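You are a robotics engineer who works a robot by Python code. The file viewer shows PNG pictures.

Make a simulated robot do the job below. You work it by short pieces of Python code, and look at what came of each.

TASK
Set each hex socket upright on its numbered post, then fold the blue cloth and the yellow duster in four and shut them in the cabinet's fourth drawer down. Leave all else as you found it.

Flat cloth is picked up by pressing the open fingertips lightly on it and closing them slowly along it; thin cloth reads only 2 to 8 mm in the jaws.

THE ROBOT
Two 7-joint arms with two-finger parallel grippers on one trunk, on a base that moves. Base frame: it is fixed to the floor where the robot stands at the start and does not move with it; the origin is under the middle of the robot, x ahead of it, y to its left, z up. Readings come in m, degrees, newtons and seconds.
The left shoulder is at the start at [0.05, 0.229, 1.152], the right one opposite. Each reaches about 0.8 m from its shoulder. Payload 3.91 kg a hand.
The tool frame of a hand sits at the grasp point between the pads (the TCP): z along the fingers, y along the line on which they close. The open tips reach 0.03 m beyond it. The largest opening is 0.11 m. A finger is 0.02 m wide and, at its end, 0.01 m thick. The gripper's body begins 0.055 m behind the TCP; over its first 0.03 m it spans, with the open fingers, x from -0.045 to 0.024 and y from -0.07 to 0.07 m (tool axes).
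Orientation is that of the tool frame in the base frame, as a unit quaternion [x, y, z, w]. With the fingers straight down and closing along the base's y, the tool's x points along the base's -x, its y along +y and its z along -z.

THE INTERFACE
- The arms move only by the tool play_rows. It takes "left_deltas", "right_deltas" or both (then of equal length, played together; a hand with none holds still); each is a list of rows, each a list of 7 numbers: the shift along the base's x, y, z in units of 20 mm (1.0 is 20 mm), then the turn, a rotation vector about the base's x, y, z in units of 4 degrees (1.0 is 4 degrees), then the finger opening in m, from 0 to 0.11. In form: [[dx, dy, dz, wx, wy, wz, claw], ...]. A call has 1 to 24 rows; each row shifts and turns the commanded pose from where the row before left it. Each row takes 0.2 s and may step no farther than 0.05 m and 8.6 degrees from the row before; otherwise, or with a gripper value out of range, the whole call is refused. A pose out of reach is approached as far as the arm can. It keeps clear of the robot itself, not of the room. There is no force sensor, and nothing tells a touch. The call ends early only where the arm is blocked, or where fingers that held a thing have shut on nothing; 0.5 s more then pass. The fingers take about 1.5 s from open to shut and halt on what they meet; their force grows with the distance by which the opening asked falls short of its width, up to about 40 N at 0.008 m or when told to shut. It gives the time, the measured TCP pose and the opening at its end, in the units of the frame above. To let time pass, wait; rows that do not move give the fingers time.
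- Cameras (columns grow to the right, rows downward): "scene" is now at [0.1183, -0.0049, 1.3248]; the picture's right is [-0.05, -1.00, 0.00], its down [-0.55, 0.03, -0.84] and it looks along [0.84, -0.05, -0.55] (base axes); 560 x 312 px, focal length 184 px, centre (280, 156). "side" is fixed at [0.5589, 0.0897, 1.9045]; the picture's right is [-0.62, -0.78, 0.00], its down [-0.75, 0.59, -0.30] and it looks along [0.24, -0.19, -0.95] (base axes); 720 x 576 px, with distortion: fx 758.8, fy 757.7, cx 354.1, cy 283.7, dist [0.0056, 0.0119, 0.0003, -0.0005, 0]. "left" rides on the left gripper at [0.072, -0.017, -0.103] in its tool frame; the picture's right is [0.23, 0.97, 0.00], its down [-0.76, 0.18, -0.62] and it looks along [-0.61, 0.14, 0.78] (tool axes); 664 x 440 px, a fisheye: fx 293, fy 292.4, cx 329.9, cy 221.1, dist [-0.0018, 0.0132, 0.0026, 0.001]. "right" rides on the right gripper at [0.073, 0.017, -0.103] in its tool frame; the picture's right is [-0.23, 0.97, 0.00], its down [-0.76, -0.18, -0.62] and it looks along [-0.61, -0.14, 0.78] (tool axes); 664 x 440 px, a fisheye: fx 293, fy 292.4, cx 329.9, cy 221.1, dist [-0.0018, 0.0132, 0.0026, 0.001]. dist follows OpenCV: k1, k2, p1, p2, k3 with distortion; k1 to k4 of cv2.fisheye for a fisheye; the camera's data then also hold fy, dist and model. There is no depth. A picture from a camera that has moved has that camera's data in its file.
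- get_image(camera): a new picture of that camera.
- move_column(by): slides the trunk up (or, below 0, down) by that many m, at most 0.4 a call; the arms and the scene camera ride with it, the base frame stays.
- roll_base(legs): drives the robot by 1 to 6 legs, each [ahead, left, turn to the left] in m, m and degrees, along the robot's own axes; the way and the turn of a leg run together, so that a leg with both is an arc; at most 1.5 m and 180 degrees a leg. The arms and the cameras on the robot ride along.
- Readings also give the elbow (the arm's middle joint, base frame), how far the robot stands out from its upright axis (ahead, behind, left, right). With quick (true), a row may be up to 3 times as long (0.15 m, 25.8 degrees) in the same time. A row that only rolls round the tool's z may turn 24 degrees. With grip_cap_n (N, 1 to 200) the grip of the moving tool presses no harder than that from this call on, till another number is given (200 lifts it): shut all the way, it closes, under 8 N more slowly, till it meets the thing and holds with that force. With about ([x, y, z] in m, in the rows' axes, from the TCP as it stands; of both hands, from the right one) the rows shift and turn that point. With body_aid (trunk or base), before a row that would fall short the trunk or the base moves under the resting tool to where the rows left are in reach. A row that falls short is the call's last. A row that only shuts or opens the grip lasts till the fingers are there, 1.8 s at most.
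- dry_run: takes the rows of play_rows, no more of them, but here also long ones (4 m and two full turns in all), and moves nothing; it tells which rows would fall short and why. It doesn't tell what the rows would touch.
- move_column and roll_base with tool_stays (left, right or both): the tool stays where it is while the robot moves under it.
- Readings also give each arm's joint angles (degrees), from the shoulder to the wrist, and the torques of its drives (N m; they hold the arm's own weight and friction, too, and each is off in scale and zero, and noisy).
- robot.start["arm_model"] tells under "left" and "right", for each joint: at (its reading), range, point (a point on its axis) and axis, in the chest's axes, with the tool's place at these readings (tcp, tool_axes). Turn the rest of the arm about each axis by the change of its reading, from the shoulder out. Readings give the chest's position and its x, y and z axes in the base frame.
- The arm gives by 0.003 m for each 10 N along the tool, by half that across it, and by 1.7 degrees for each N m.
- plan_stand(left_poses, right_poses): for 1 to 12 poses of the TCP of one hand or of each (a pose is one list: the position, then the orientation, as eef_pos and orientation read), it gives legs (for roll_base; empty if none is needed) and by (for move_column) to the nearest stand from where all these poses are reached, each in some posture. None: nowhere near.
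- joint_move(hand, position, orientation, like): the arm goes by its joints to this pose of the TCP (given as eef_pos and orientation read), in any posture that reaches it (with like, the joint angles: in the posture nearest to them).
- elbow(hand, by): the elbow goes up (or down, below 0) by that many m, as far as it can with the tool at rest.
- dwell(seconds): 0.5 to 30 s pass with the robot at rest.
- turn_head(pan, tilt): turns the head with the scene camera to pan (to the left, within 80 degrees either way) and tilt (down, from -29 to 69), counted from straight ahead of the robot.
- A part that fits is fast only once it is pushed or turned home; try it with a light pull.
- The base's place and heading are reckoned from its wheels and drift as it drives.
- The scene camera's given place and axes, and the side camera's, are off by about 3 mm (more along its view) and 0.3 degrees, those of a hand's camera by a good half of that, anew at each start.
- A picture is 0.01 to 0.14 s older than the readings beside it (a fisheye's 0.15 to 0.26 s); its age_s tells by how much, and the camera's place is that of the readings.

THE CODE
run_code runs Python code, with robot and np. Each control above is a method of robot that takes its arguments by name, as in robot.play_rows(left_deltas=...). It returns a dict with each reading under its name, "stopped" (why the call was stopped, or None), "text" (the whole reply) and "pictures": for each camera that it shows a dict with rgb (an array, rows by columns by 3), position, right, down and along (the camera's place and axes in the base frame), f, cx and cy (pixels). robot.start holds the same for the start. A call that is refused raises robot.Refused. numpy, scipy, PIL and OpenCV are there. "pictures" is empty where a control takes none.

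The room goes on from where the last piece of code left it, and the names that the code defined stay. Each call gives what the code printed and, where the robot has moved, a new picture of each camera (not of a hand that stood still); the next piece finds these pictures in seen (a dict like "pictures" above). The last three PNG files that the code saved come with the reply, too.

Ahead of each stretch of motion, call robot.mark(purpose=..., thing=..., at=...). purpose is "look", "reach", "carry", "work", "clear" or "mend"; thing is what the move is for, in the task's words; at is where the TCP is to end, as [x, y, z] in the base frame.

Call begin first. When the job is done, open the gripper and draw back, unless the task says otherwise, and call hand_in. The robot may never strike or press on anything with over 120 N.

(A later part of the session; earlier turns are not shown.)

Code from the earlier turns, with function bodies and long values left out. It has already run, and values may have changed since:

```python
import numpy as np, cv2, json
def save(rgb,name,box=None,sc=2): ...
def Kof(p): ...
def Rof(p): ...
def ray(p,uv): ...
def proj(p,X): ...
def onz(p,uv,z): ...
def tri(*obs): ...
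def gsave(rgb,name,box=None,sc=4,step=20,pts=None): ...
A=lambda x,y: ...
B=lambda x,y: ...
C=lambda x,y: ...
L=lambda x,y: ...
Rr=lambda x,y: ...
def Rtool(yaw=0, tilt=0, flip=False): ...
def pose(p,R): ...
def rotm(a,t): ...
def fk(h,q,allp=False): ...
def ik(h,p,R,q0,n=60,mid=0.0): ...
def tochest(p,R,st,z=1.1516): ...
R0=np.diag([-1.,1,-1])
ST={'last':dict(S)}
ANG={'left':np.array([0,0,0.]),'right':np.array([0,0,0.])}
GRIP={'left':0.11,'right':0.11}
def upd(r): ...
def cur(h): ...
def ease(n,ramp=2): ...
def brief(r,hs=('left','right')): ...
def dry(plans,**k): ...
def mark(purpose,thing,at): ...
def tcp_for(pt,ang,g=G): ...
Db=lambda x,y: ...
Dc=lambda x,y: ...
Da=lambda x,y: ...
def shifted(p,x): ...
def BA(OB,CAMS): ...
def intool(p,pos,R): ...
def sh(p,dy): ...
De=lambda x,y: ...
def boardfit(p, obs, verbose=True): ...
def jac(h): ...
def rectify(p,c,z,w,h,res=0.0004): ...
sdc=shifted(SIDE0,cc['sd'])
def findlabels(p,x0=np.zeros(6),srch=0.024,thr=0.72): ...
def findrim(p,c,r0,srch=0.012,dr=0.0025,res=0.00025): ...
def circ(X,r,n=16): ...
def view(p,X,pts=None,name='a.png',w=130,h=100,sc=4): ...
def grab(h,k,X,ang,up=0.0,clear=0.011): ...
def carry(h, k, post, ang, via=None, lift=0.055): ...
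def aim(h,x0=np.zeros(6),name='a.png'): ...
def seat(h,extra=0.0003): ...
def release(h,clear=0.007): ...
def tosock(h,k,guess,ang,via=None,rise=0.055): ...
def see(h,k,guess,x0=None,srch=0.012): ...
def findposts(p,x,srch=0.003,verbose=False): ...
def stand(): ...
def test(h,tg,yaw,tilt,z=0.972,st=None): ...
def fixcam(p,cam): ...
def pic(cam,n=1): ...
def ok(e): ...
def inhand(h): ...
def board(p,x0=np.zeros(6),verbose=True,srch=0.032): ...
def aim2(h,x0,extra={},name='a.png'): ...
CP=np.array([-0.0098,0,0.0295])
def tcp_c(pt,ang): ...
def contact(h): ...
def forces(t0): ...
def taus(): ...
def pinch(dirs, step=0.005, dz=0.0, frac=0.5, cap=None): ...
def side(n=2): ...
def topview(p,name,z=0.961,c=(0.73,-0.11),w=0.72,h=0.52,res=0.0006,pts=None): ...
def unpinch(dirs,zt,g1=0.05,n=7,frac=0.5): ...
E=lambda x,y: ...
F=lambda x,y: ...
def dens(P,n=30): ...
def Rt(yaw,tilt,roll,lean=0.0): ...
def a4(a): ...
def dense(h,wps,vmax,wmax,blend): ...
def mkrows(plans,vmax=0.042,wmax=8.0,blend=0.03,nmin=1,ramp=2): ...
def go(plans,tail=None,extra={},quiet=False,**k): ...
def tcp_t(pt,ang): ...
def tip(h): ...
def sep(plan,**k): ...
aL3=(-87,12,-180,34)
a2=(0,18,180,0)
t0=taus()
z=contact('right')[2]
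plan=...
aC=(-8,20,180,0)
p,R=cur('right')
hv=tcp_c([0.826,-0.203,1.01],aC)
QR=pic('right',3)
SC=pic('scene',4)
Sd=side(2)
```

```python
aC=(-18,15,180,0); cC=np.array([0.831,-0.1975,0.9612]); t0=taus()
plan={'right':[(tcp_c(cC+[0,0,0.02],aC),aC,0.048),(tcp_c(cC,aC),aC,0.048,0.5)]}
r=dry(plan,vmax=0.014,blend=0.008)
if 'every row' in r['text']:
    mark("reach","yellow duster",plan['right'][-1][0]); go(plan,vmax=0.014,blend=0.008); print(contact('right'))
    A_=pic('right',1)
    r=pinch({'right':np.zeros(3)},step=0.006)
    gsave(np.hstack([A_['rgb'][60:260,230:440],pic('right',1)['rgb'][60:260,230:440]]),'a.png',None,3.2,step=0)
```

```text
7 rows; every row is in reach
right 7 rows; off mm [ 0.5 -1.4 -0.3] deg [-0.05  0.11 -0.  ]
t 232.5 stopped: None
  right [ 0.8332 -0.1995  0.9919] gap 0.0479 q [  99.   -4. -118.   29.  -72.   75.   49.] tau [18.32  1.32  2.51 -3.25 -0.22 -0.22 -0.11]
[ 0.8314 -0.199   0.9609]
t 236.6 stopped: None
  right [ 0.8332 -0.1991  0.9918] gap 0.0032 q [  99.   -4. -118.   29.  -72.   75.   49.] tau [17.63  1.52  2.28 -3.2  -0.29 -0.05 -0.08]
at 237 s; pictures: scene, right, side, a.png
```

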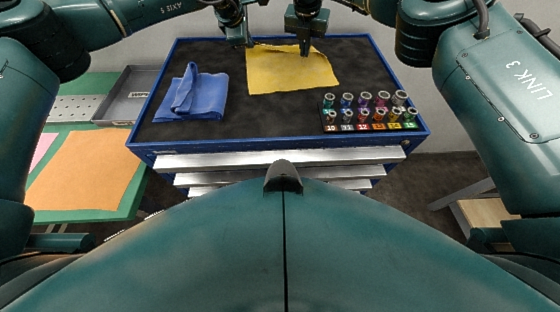

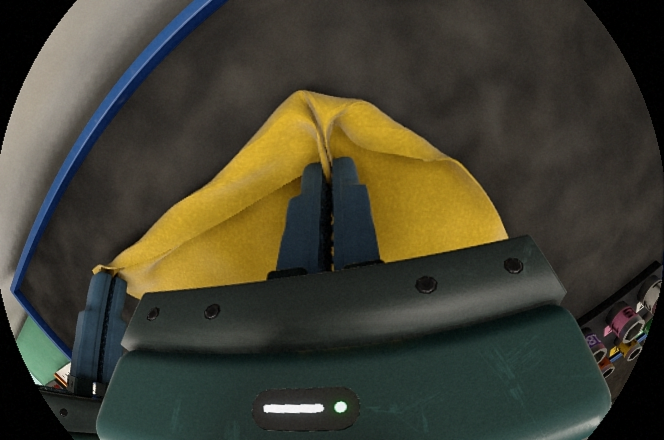

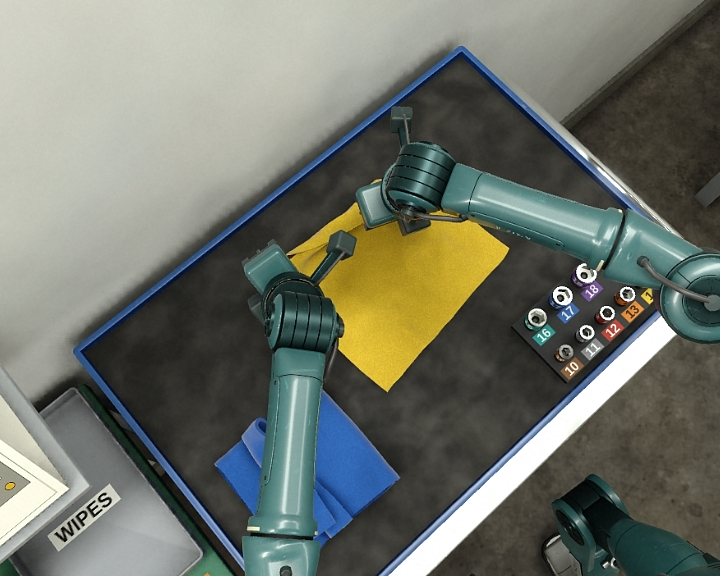

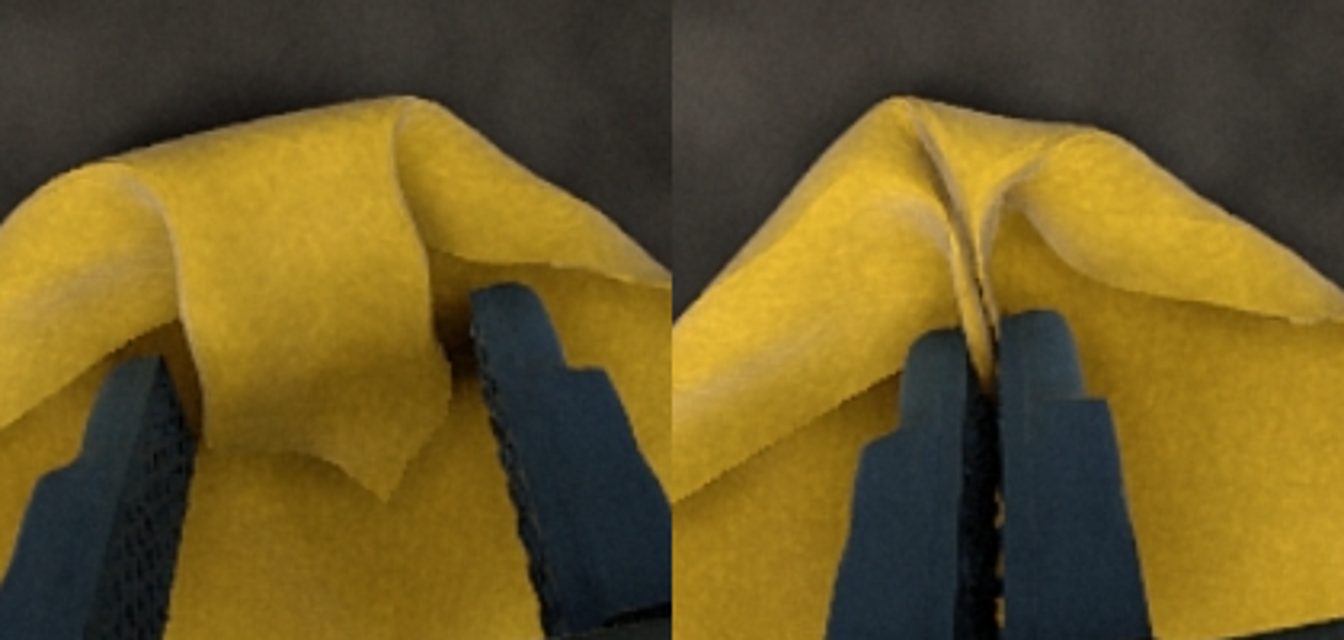

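```python
M=np.array([0.652,-0.041,0.959]); uu=np.array([0.984,0.18,0]); vv=np.array([0.18,-0.984,0])
W=lambda s,t,h:M+s*uu+t*vv+[0,0,h]
OL=np.array([0.005,0,0.001])
pl=[];pr=[]
for (s,t,h),a in (((0.165,0.02,0.052),(-85,12,-180,34)),((0.115,0.013,0.07),(-83,12,-180,36)),((0.075,0.011,0.046),(-81,12,-180,40)),((0.048,0.011,0.024),(-80,12,-180,42))): pl.append((tcp_t(W(s,t,h)+OL,a),a,None))
for (s,t,h),a in (((0.135,0.196,0.036),(-5,17,180,0)),((0.095,0.2,0.06),(12,20,180,0)),((0.055,0.202,0.04),(28,23,180,0)),((0.03,0.203,0.016),(38,25,180,0))): pr.append((tcp_c(W(s,t,h),a),a,None))
plan={'left':pl,'right':pr}
d=sep(plan,vmax=0.015,wmax=5,blend=0.015); r=dry(plan,vmax=0.015,wmax=5,blend=0.015)
if 'every row' in r['text'] and d.max()<0.206:
    mark("work","yellow duster",plan['left'][-1][0]); go(plan,vmax=0.015,wmax=5,blend=0.015)
    topview(side(),'a.png',c=(0.75,-0.16),w=0.4,h=0.3,res=0.0005,z=0.963)
    gsave(pic('scene',3)['rgb'],'b.png',(200,20,380,120),6,step=0)
```

```text
sep [0.183 0.184 0.186 0.189 0.192 0.194 0.196 0.198 0.2   0.2   0.201 0.202 0.202 0.202 0.202]
15 rows; every row is in reach
left 15 rows; off mm [ 0.1 -0.2  0.4] deg [-0.16  0.24 -0.4 ]
right 15 rows; off mm [-0.1  0.3 -0.6] deg [0.03 0.08 0.04]
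t 240.0 stopped: None
  left [ 0.6862 -0.0407  1.0058] gap 0.0021 q [  98.   34. -100.  113. -129.   70.    4.] tau [12.91  2.08  5.94 -1.74 -0.45  0.4  -0.01]
  right [ 0.7151 -0.2373  1.0053] gap 0.0032 q [ 112.   34. -115.   94.  -81.   53.   19.] tau [14.2   0.17  5.94 -2.84 -0.36 -0.1  -0.11]
at 240 s; pictures: scene, right, left, side, a.png, b.png
```

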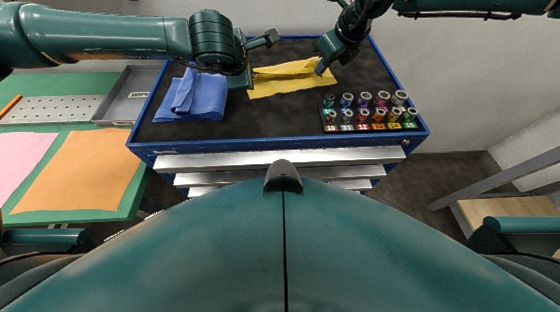

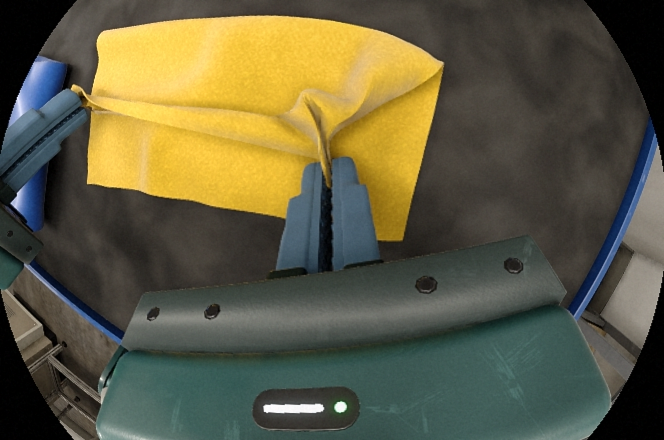

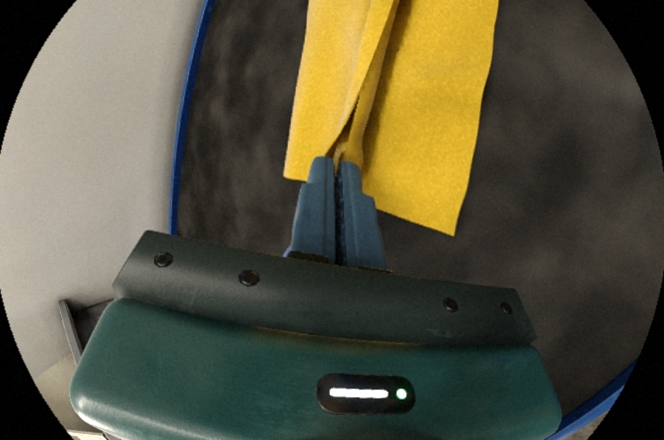

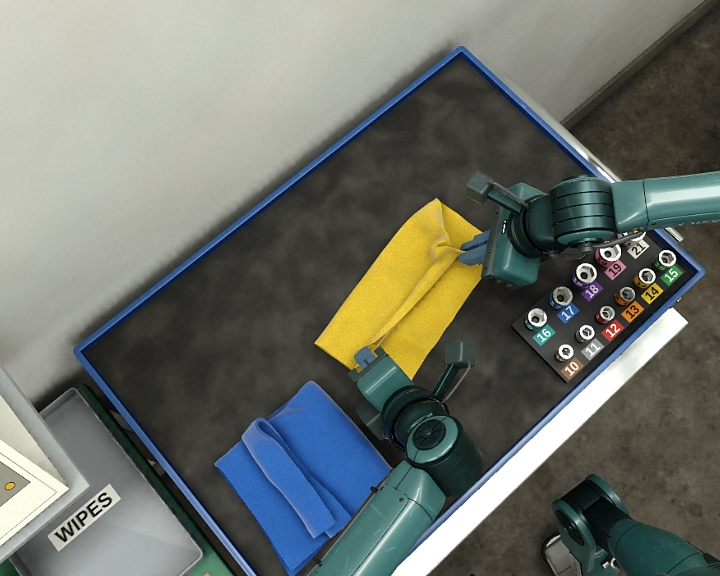

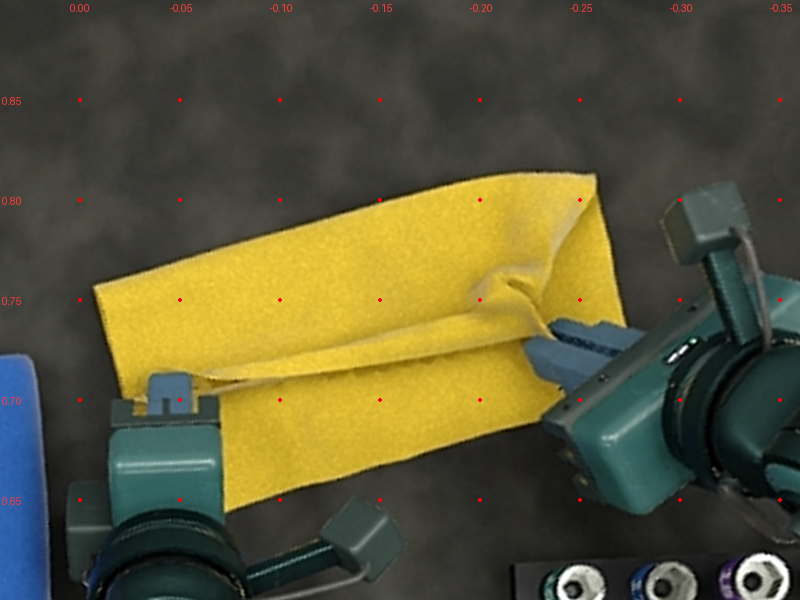

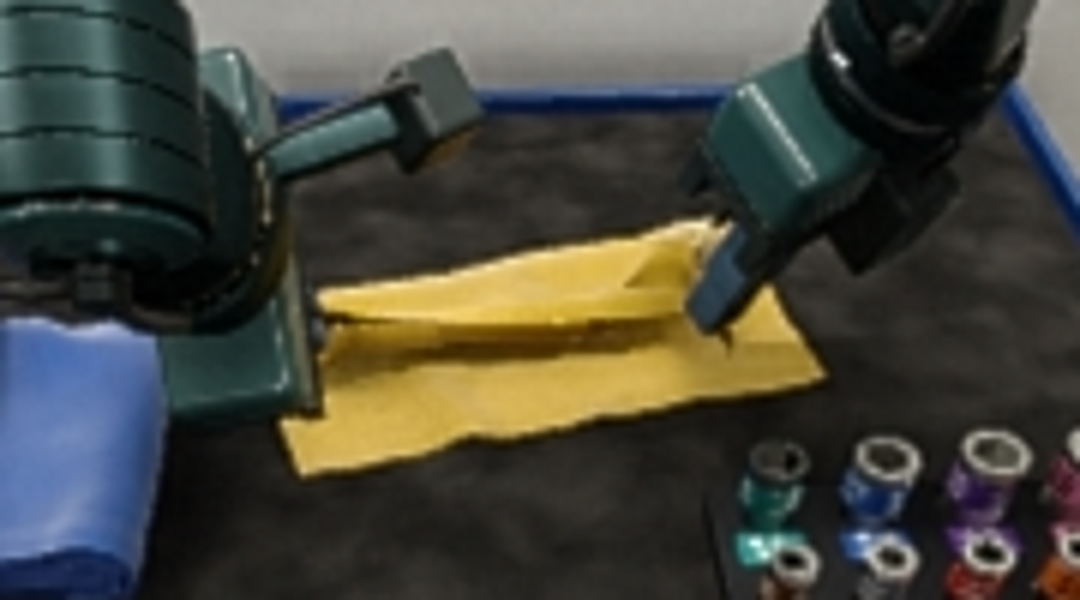

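```python
pL,_=cur('left'); pR,_=cur('right'); al=ANG['left'].copy(); ar=ANG['right'].copy()
plan={'left':[(pL-0.003*uu,al,0.016,0.3),(pL-0.012*uu+[0,0,0.002],al,0.028,0.4),(pL-0.04*uu+[0,0,0.018],al,0.03,0.6),(pL-0.045*uu+[0,0,0.05],al,0.034)],
      'right':[(pR-0.002*uu+0.005*vv,ar,0.02,0.3),(pR-0.008*uu+0.016*vv,ar,0.044,0.4),(pR-0.025*uu+0.035*vv+[0,0,0.02],ar,0.046,0.6),(pR-0.025*uu+0.04*vv+[0,0,0.06],ar,0.046)]}
mark("clear","yellow duster",plan['left'][-1][0]); go(plan,vmax=0.018,blend=0.006)
topview(side(),'a.png',c=(0.75,-0.16),w=0.4,h=0.3,res=0.0005,z=0.963)
gsave(pic('scene',3)['rgb'],'b.png',(200,20,380,120),6,step=0)
```

```text
left 10 rows; off mm [ 0.3  0.6 -0.2] deg [ 0.11 -0.15  0.08]
right 10 rows; off mm [-0.3 -1.   0.3] deg [0.17 0.01 0.05]
t 242.6 stopped: None
  left [ 0.6422 -0.0482  1.0556] gap 0.0343 q [ 104.   34.  -96.  121. -123.   79.    7.] tau [11.92  0.14  5.79 -1.73 -0.61 -0.1   0.05]
  right [ 0.6974 -0.2822  1.0656] gap 0.0451 q [ 119.   43. -114.   97.  -75.   60.   13.] tau [13.13 -2.18  6.23 -2.66 -0.09 -0.41 -0.11]
at 243 s; pictures: scene, right, left, side, a.png, b.png
```

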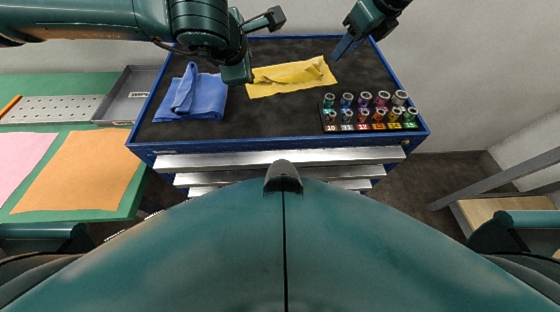

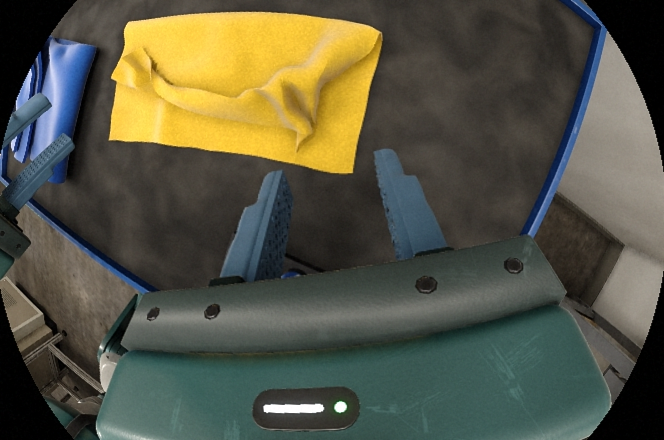

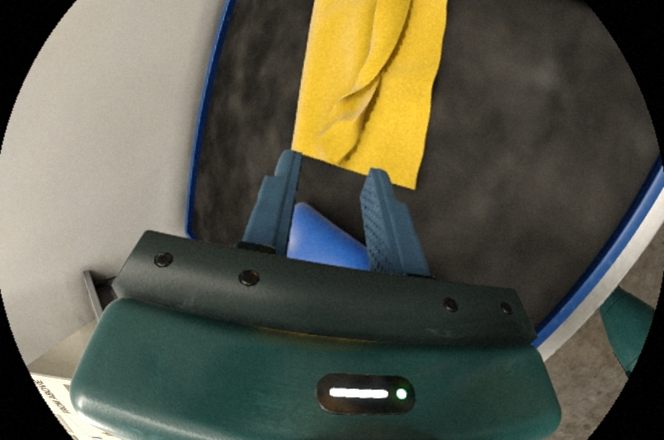

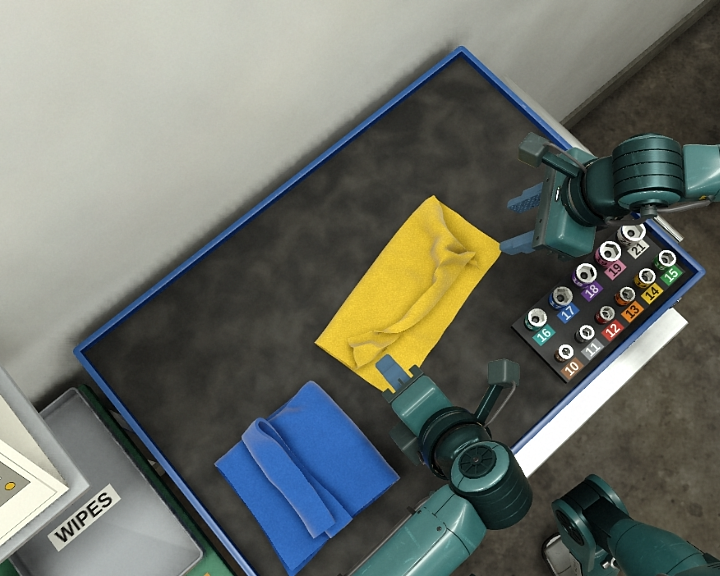

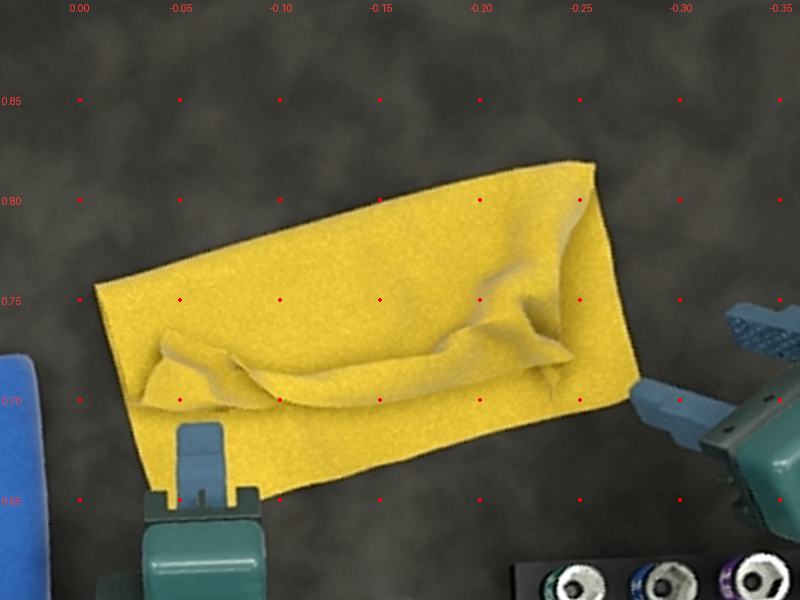

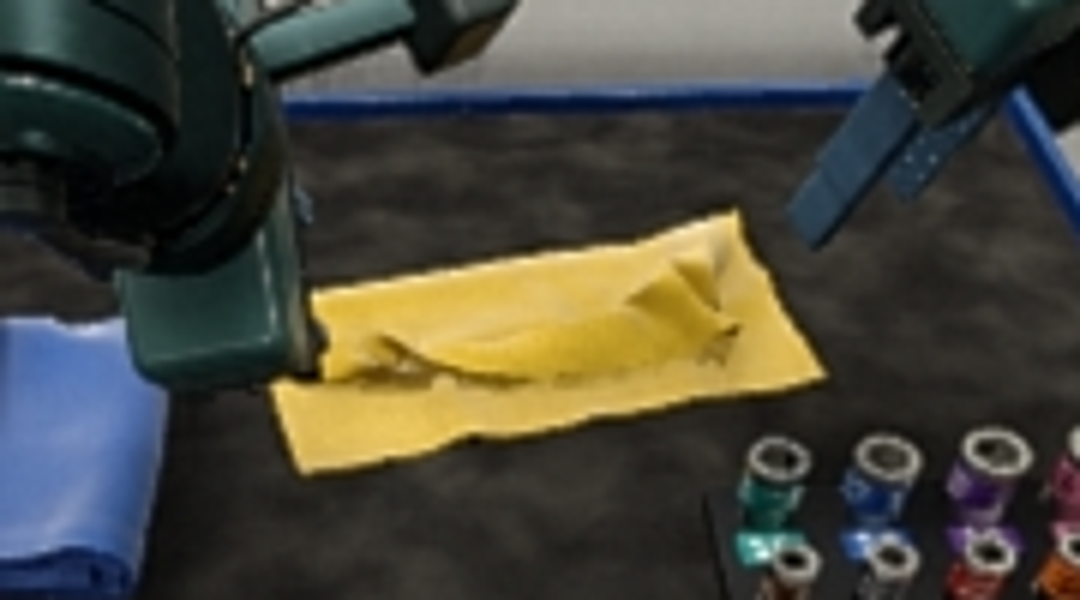

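```python
import inspect
ps=side(4)
topview(ps,'t1.png',0.96,(0.68,-0.06),0.62,0.4,0.0005)
```

```text
at 243 s; pictures: t1.png
```

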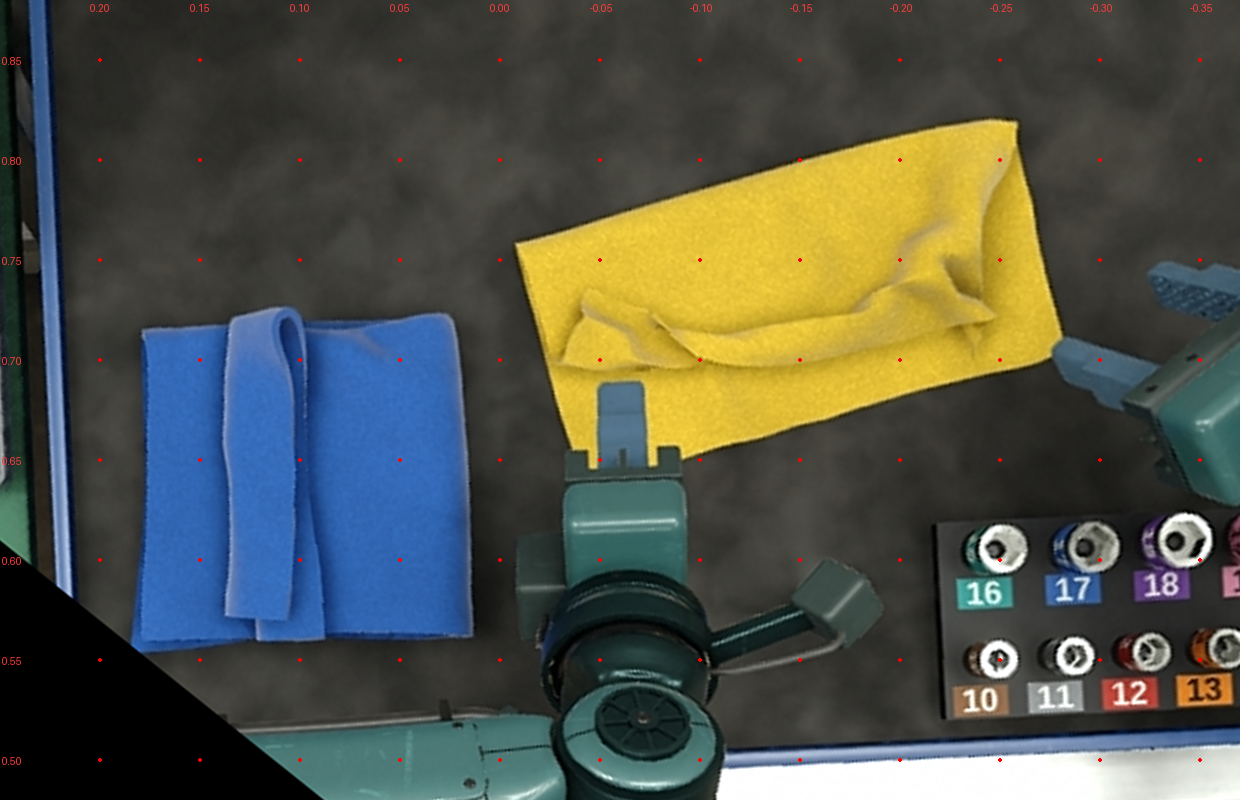

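```python
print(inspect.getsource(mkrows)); print(CP,R0)
pl=pic('left',3); pr=pic('right',3); pc=pic('scene',3)
gsave(pl['rgb'],'a.png',sc=1.8,step=0); gsave(pr['rgb'],'b.png',sc=1.8,step=0); gsave(pc['rgb'],'c.png',sc=2.2,step=0)
print(ANG,GRIP); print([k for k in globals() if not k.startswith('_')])
print(ST['last'])
```

```text
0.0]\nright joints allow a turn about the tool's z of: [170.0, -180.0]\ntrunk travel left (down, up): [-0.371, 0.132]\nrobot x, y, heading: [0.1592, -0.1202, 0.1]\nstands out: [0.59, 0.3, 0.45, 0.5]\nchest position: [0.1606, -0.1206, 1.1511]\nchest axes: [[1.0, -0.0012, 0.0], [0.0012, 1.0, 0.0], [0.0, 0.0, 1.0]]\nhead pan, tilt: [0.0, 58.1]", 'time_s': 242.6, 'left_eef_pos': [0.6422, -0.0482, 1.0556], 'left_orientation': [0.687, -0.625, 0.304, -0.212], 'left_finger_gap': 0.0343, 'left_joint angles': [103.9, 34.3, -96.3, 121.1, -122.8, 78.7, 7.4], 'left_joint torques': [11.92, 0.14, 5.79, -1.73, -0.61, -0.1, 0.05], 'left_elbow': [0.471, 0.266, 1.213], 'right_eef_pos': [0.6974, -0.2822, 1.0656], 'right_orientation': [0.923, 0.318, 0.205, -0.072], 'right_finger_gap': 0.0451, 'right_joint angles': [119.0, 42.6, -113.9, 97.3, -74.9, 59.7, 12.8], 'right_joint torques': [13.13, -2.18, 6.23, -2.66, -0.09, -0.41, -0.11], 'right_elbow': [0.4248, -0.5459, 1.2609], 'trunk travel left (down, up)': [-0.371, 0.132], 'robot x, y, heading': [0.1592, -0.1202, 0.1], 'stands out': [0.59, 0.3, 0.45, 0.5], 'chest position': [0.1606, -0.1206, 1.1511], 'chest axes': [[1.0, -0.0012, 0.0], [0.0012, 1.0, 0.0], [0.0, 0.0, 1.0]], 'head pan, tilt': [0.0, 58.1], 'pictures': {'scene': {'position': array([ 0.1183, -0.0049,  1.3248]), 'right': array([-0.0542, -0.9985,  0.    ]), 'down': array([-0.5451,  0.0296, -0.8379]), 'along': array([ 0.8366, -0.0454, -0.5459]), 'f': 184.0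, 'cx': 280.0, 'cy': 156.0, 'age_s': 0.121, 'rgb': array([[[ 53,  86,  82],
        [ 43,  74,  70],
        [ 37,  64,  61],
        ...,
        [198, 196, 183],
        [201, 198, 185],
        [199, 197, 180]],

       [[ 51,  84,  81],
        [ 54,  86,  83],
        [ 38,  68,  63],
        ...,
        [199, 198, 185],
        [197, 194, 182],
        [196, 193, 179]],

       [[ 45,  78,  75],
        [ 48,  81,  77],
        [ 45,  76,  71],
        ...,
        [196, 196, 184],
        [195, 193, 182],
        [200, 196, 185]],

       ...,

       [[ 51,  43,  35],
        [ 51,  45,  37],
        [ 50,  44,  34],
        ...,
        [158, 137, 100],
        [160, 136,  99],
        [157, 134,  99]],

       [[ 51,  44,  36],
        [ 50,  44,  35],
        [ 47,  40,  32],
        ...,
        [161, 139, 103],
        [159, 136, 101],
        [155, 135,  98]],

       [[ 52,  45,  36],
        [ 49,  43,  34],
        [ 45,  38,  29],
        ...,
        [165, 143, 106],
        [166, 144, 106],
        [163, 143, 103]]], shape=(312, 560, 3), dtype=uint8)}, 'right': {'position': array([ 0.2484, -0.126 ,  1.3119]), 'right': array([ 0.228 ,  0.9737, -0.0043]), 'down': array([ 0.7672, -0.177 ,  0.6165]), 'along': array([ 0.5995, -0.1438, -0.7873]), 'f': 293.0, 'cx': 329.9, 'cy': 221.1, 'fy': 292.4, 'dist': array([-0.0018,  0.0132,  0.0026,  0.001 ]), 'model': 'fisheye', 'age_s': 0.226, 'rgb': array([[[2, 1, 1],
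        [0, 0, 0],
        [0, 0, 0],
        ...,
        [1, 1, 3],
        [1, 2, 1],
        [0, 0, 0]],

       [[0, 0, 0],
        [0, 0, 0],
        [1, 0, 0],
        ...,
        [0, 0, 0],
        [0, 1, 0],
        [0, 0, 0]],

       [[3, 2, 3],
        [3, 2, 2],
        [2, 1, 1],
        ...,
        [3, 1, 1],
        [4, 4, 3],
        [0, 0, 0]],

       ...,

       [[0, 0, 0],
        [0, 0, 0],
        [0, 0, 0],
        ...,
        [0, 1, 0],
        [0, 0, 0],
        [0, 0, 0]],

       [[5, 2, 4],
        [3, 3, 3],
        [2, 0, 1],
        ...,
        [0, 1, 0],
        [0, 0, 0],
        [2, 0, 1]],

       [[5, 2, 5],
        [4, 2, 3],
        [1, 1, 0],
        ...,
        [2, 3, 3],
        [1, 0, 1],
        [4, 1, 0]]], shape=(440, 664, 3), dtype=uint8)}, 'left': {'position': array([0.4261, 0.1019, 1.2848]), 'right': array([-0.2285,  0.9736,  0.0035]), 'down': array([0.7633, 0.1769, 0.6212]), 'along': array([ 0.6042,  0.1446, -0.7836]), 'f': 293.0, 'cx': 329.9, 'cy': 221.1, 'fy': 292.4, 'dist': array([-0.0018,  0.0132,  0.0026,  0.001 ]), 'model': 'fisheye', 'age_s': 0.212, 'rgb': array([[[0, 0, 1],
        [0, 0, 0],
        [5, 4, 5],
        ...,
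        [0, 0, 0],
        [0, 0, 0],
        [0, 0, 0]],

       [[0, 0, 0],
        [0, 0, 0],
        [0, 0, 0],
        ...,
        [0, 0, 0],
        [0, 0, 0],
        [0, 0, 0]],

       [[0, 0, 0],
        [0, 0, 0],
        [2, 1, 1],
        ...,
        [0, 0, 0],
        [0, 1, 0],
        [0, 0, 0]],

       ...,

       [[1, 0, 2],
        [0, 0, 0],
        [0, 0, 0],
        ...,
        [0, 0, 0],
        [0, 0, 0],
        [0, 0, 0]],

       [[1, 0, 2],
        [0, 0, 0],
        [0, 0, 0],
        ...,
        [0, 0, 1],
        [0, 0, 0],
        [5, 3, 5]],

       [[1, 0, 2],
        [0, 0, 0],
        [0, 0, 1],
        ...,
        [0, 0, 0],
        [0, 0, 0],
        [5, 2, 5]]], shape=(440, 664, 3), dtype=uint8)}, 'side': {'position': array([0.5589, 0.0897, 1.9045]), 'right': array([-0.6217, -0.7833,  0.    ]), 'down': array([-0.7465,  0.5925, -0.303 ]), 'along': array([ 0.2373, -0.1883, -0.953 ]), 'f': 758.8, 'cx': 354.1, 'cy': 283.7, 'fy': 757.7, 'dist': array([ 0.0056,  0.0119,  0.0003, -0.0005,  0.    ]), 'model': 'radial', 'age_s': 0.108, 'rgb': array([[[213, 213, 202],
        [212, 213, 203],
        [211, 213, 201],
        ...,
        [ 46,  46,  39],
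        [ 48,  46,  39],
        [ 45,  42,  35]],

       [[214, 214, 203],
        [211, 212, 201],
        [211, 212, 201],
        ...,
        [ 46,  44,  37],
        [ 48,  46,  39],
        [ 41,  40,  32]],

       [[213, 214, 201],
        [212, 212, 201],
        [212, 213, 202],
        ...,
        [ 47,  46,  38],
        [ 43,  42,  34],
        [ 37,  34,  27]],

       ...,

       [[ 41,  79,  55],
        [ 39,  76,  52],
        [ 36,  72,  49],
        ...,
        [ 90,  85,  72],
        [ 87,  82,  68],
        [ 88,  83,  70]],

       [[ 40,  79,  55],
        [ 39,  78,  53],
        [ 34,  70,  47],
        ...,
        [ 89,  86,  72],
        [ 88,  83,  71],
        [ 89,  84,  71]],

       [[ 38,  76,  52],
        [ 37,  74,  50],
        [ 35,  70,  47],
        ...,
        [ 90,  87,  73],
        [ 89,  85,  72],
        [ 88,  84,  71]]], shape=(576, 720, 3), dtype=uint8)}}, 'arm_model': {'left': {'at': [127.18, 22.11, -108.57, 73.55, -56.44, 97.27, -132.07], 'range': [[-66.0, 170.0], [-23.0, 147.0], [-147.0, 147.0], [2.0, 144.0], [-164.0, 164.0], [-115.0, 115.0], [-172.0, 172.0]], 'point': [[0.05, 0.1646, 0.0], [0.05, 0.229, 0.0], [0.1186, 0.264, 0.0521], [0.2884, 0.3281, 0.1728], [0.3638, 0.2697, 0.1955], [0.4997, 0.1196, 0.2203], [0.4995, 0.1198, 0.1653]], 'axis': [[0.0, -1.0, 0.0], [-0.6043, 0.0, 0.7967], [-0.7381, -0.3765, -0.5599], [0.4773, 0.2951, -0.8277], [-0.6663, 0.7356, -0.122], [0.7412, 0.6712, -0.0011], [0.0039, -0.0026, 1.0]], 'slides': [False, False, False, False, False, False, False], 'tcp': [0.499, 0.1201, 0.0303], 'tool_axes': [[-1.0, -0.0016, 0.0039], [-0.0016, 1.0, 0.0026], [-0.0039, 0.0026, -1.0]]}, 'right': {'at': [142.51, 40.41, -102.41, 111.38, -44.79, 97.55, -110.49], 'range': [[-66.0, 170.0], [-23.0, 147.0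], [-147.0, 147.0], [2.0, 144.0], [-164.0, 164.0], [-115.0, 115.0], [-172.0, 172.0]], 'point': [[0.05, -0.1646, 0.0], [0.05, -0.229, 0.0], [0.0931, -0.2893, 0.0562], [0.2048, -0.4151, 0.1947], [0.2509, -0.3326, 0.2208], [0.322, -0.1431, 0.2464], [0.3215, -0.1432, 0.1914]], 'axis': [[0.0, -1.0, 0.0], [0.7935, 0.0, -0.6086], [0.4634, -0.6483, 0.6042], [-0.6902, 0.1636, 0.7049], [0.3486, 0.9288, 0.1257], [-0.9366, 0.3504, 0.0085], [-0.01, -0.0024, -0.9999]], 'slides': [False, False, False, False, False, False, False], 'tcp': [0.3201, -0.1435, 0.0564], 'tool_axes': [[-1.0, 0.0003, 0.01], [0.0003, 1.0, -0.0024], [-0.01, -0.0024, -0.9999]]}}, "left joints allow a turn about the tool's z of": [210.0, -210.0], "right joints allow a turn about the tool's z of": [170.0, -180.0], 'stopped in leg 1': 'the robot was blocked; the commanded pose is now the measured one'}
at 243 s; pictures: a.png, b.png, c.png
```

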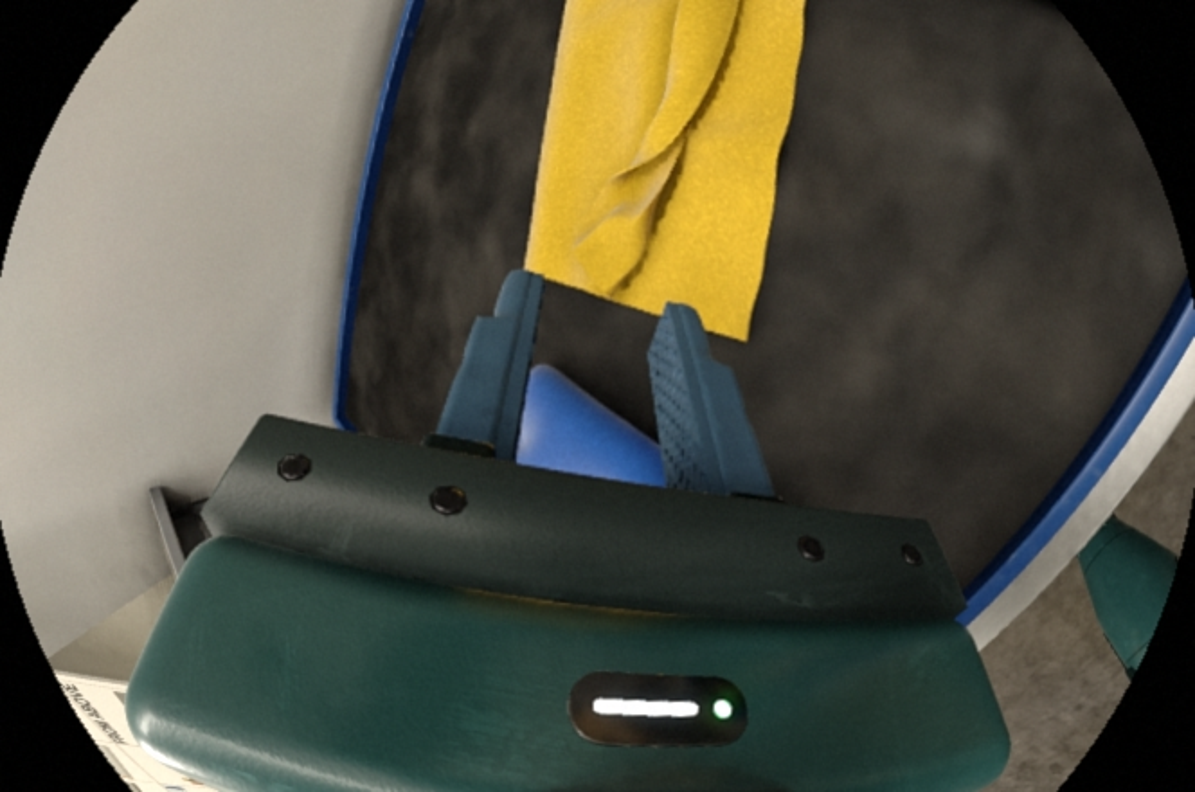

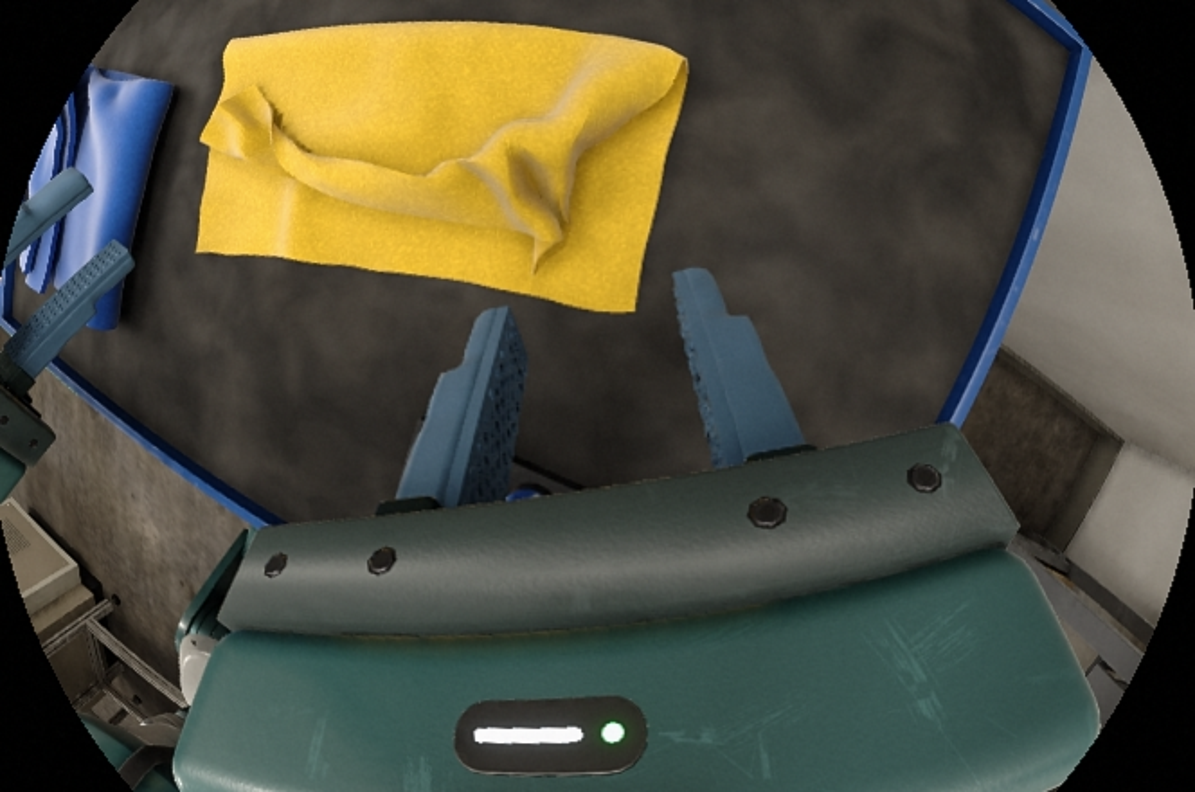

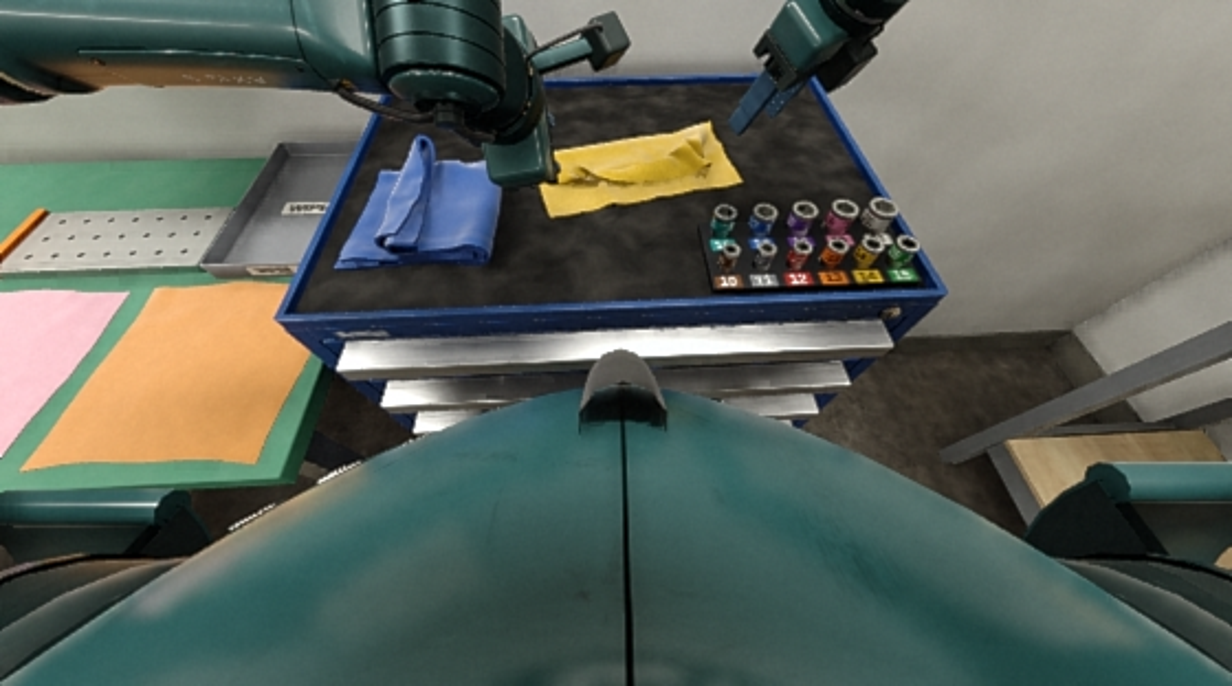

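```python
print(CP,R0)
print(ANG,GRIP)
gsave(pr['rgb'],'b.png',box=(90,0,400,190),sc=4.5,step=20)
gsave(pl['rgb'],'a.png',box=(270,0,470,210),sc=4.5,step=20)
```

```text
[-0.0098  0.      0.0295] [[-1.  0.  0.]
 [ 0.  1.  0.]
 [ 0.  0. -1.]]
{'left': array([ -80.,   12., -180.,   42.]), 'right': array([ 38.,  25., 180.,   0.])} {'left': np.float64(0.034), 'right': np.float64(0.046)}
at 243 s; pictures: b.png, a.png
```

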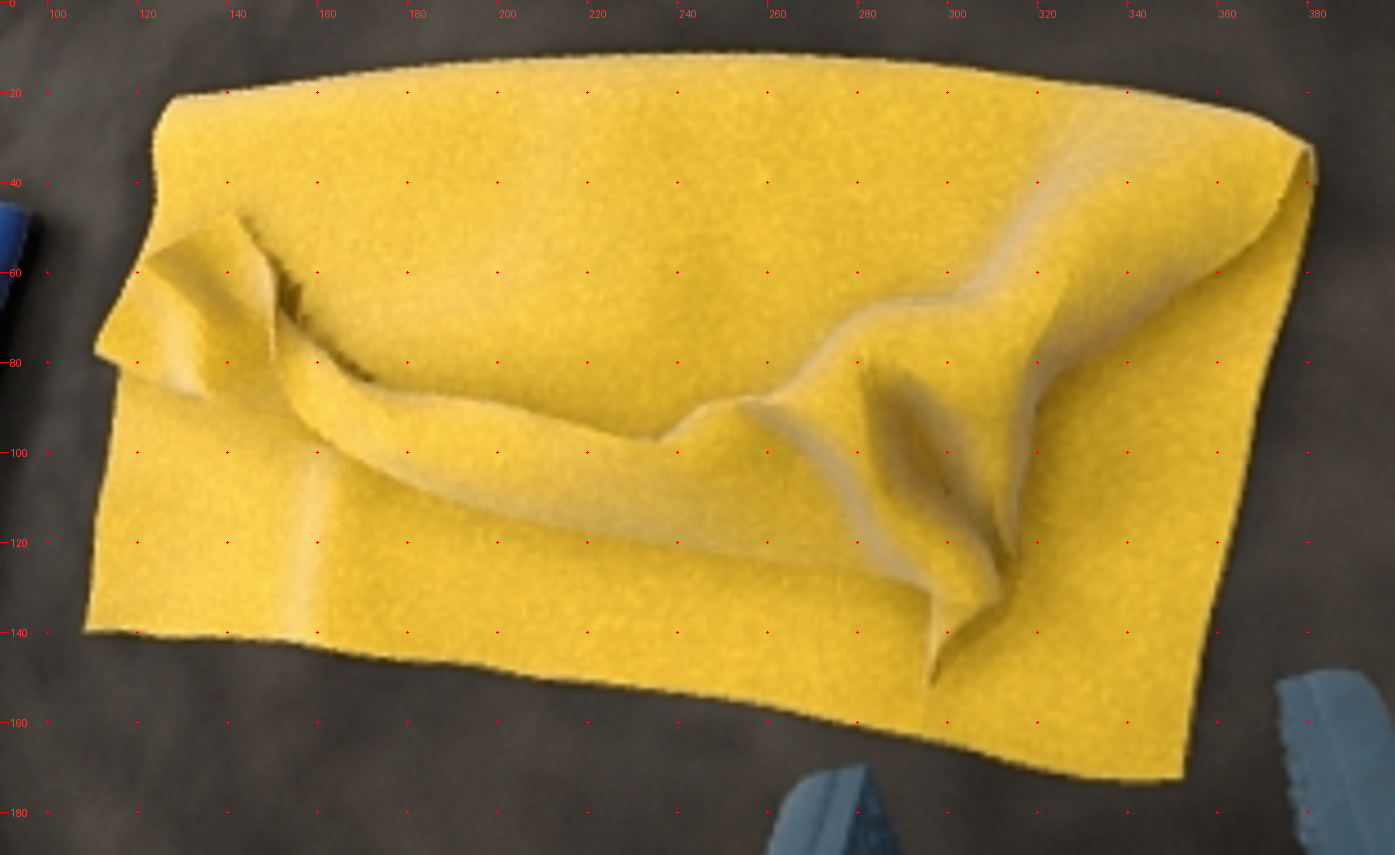

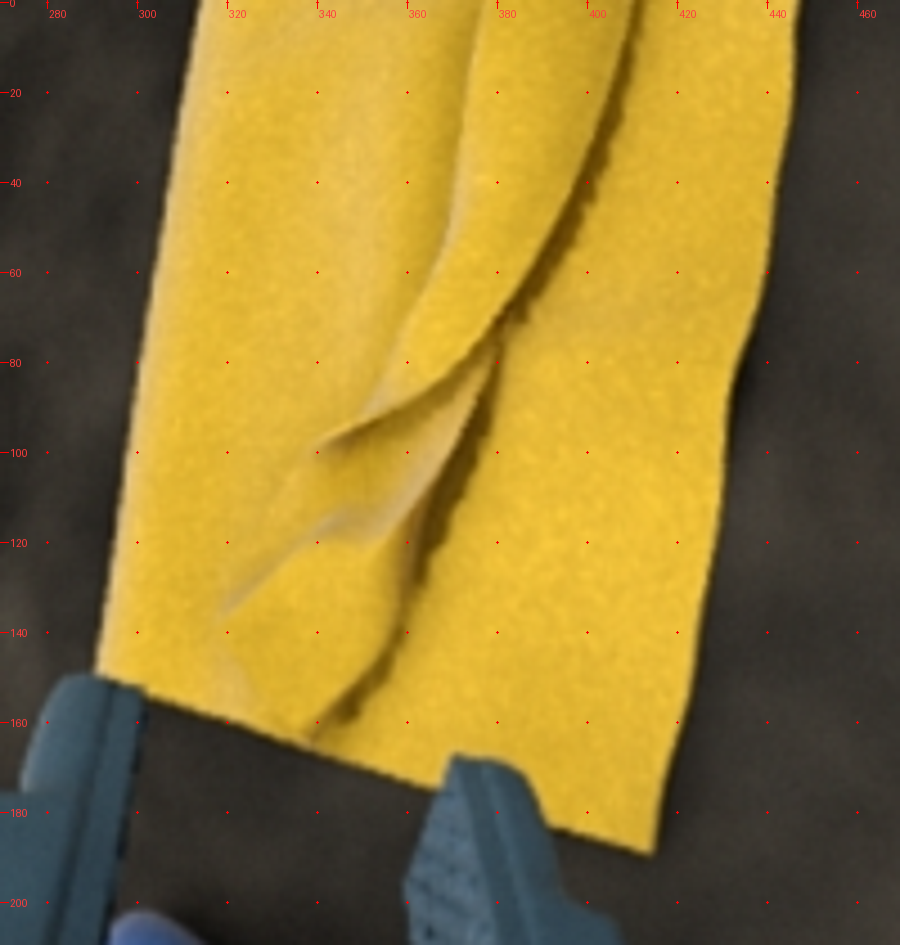

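```python
A_=np.array([0.758,-0.008,0]);B_=np.array([0.818,-0.258,0]); e_=(B_-A_)/np.linalg.norm(B_-A_); n_=np.array([e_[1],-e_[0],0]); print(e_,n_,np.linalg.norm(B_-A_))
yw=np.degrees(np.arctan2(-n_[1],-n_[0])); print(yw)
cL=A_+e_*0.031+n_*0.019+[0.004,0,0.958]; cR=B_-e_*0.035+n_*0.018+[-0.002,0.003,0.958]
aL=(yw-3,26,-180,0); aR=(yw+3,28,180,0)
up=np.array([0,0,1.])
plan={'left':[(tcp_c(cL+up*0.035+n_*0.005,aL),aL,0.036),(tcp_c(cL+up*0.012,aL),aL,0.036,0.5)],
      'right':[(tcp_c(cR+up*0.055+n_*0.01-e_*-0.01,aR),aR,0.036),(tcp_c(cR+up*0.012,aR),aR,0.036,0.5)]}
r=dry(plan); sep(plan)
p2={'left':plan['left']+[(tcp_c(cL+e_*0.017,aL),aL,0.0),(tcp_c(cL+e_*0.017+up*0.135+n_*0.07,aL),aL,0.0)],
    'right':plan['right']+[(tcp_c(cR-e_*0.017,aR),aR,0.0),(tcp_c(cR-e_*0.017+up*0.135+n_*0.07,aR),aR,0.0)]}
r=dry(p2); sep(p2)
```

```text
[ 0.2334 -0.9724  0.    ] [-0.9724 -0.2334  0.    ] 0.2570992026436488
13.4957332807958
15 rows; every row is in reach
sep [0.241 0.239 0.236 0.232 0.228 0.224 0.22  0.215 0.209 0.204 0.199 0.194 0.19  0.187 0.187]
20 rows; every row is in reach
sep [0.24  0.237 0.233 0.229 0.225 0.22  0.215 0.21  0.205 0.197 0.189 0.179 0.172 0.172 0.172 0.164 0.158 0.154 0.153 0.153]
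at 243 s; pictures: scene, side
```

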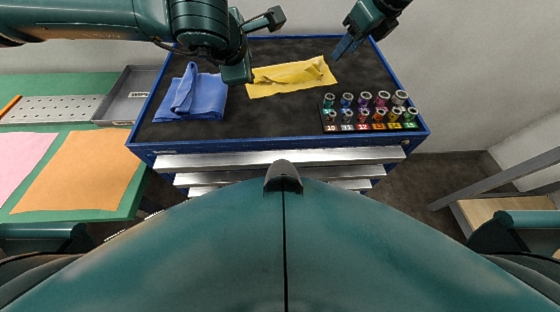

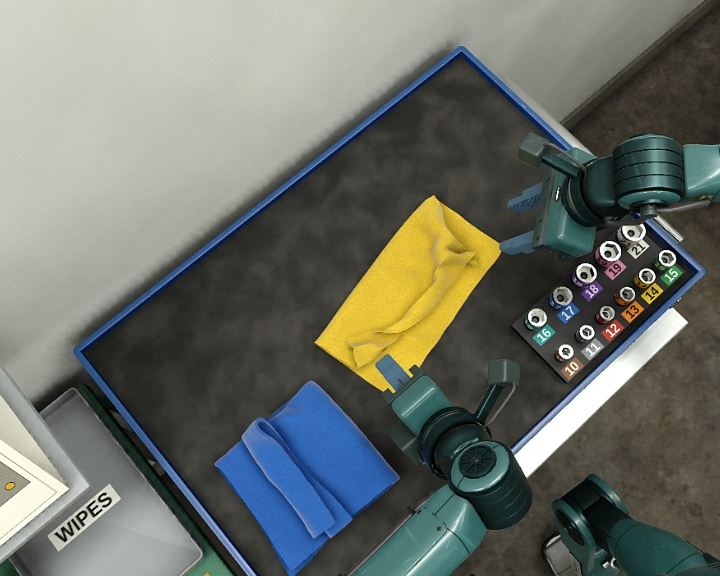

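```python
mark('mend','yellow duster',plan['left'][-1][0])
r=go(plan)
t0=taus()
pl=pic('left',2); pr=pic('right',2)
gsave(pl['rgb'],'a.png',box=(180,20,480,240),sc=4,step=0); gsave(pr['rgb'],'b.png',box=(180,20,480,240),sc=4,step=0)
print(contact('left'),contact('right'))
```

```text
left 15 rows; off mm [-0.2 -0.3  0.2] deg [ 0.29  0.38 -0.17]
right 15 rows; off mm [-0.   0.3 -0.1] deg [-0.03 -0.08 -0.15]
t 246.1 stopped: None
  left [ 0.7465 -0.0436  1.001 ] gap 0.0343 q [  91.   20.  -88.   82. -114.   85.   73.] tau [15.72  1.38  6.05 -0.29 -0.36 -0.17  0.  ]
  right [ 0.7853 -0.2263  1.0005] gap 0.0371 q [ 110.   22. -120.   78.  -85.   51.   40.] tau [15.65 -0.25  6.06 -3.12 -0.33 -0.33 -0.04]
[ 0.7504 -0.0427  0.9702] [ 0.7903 -0.2249  0.9699]
at 246 s; pictures: scene, right, left, side, a.png, b.png
```

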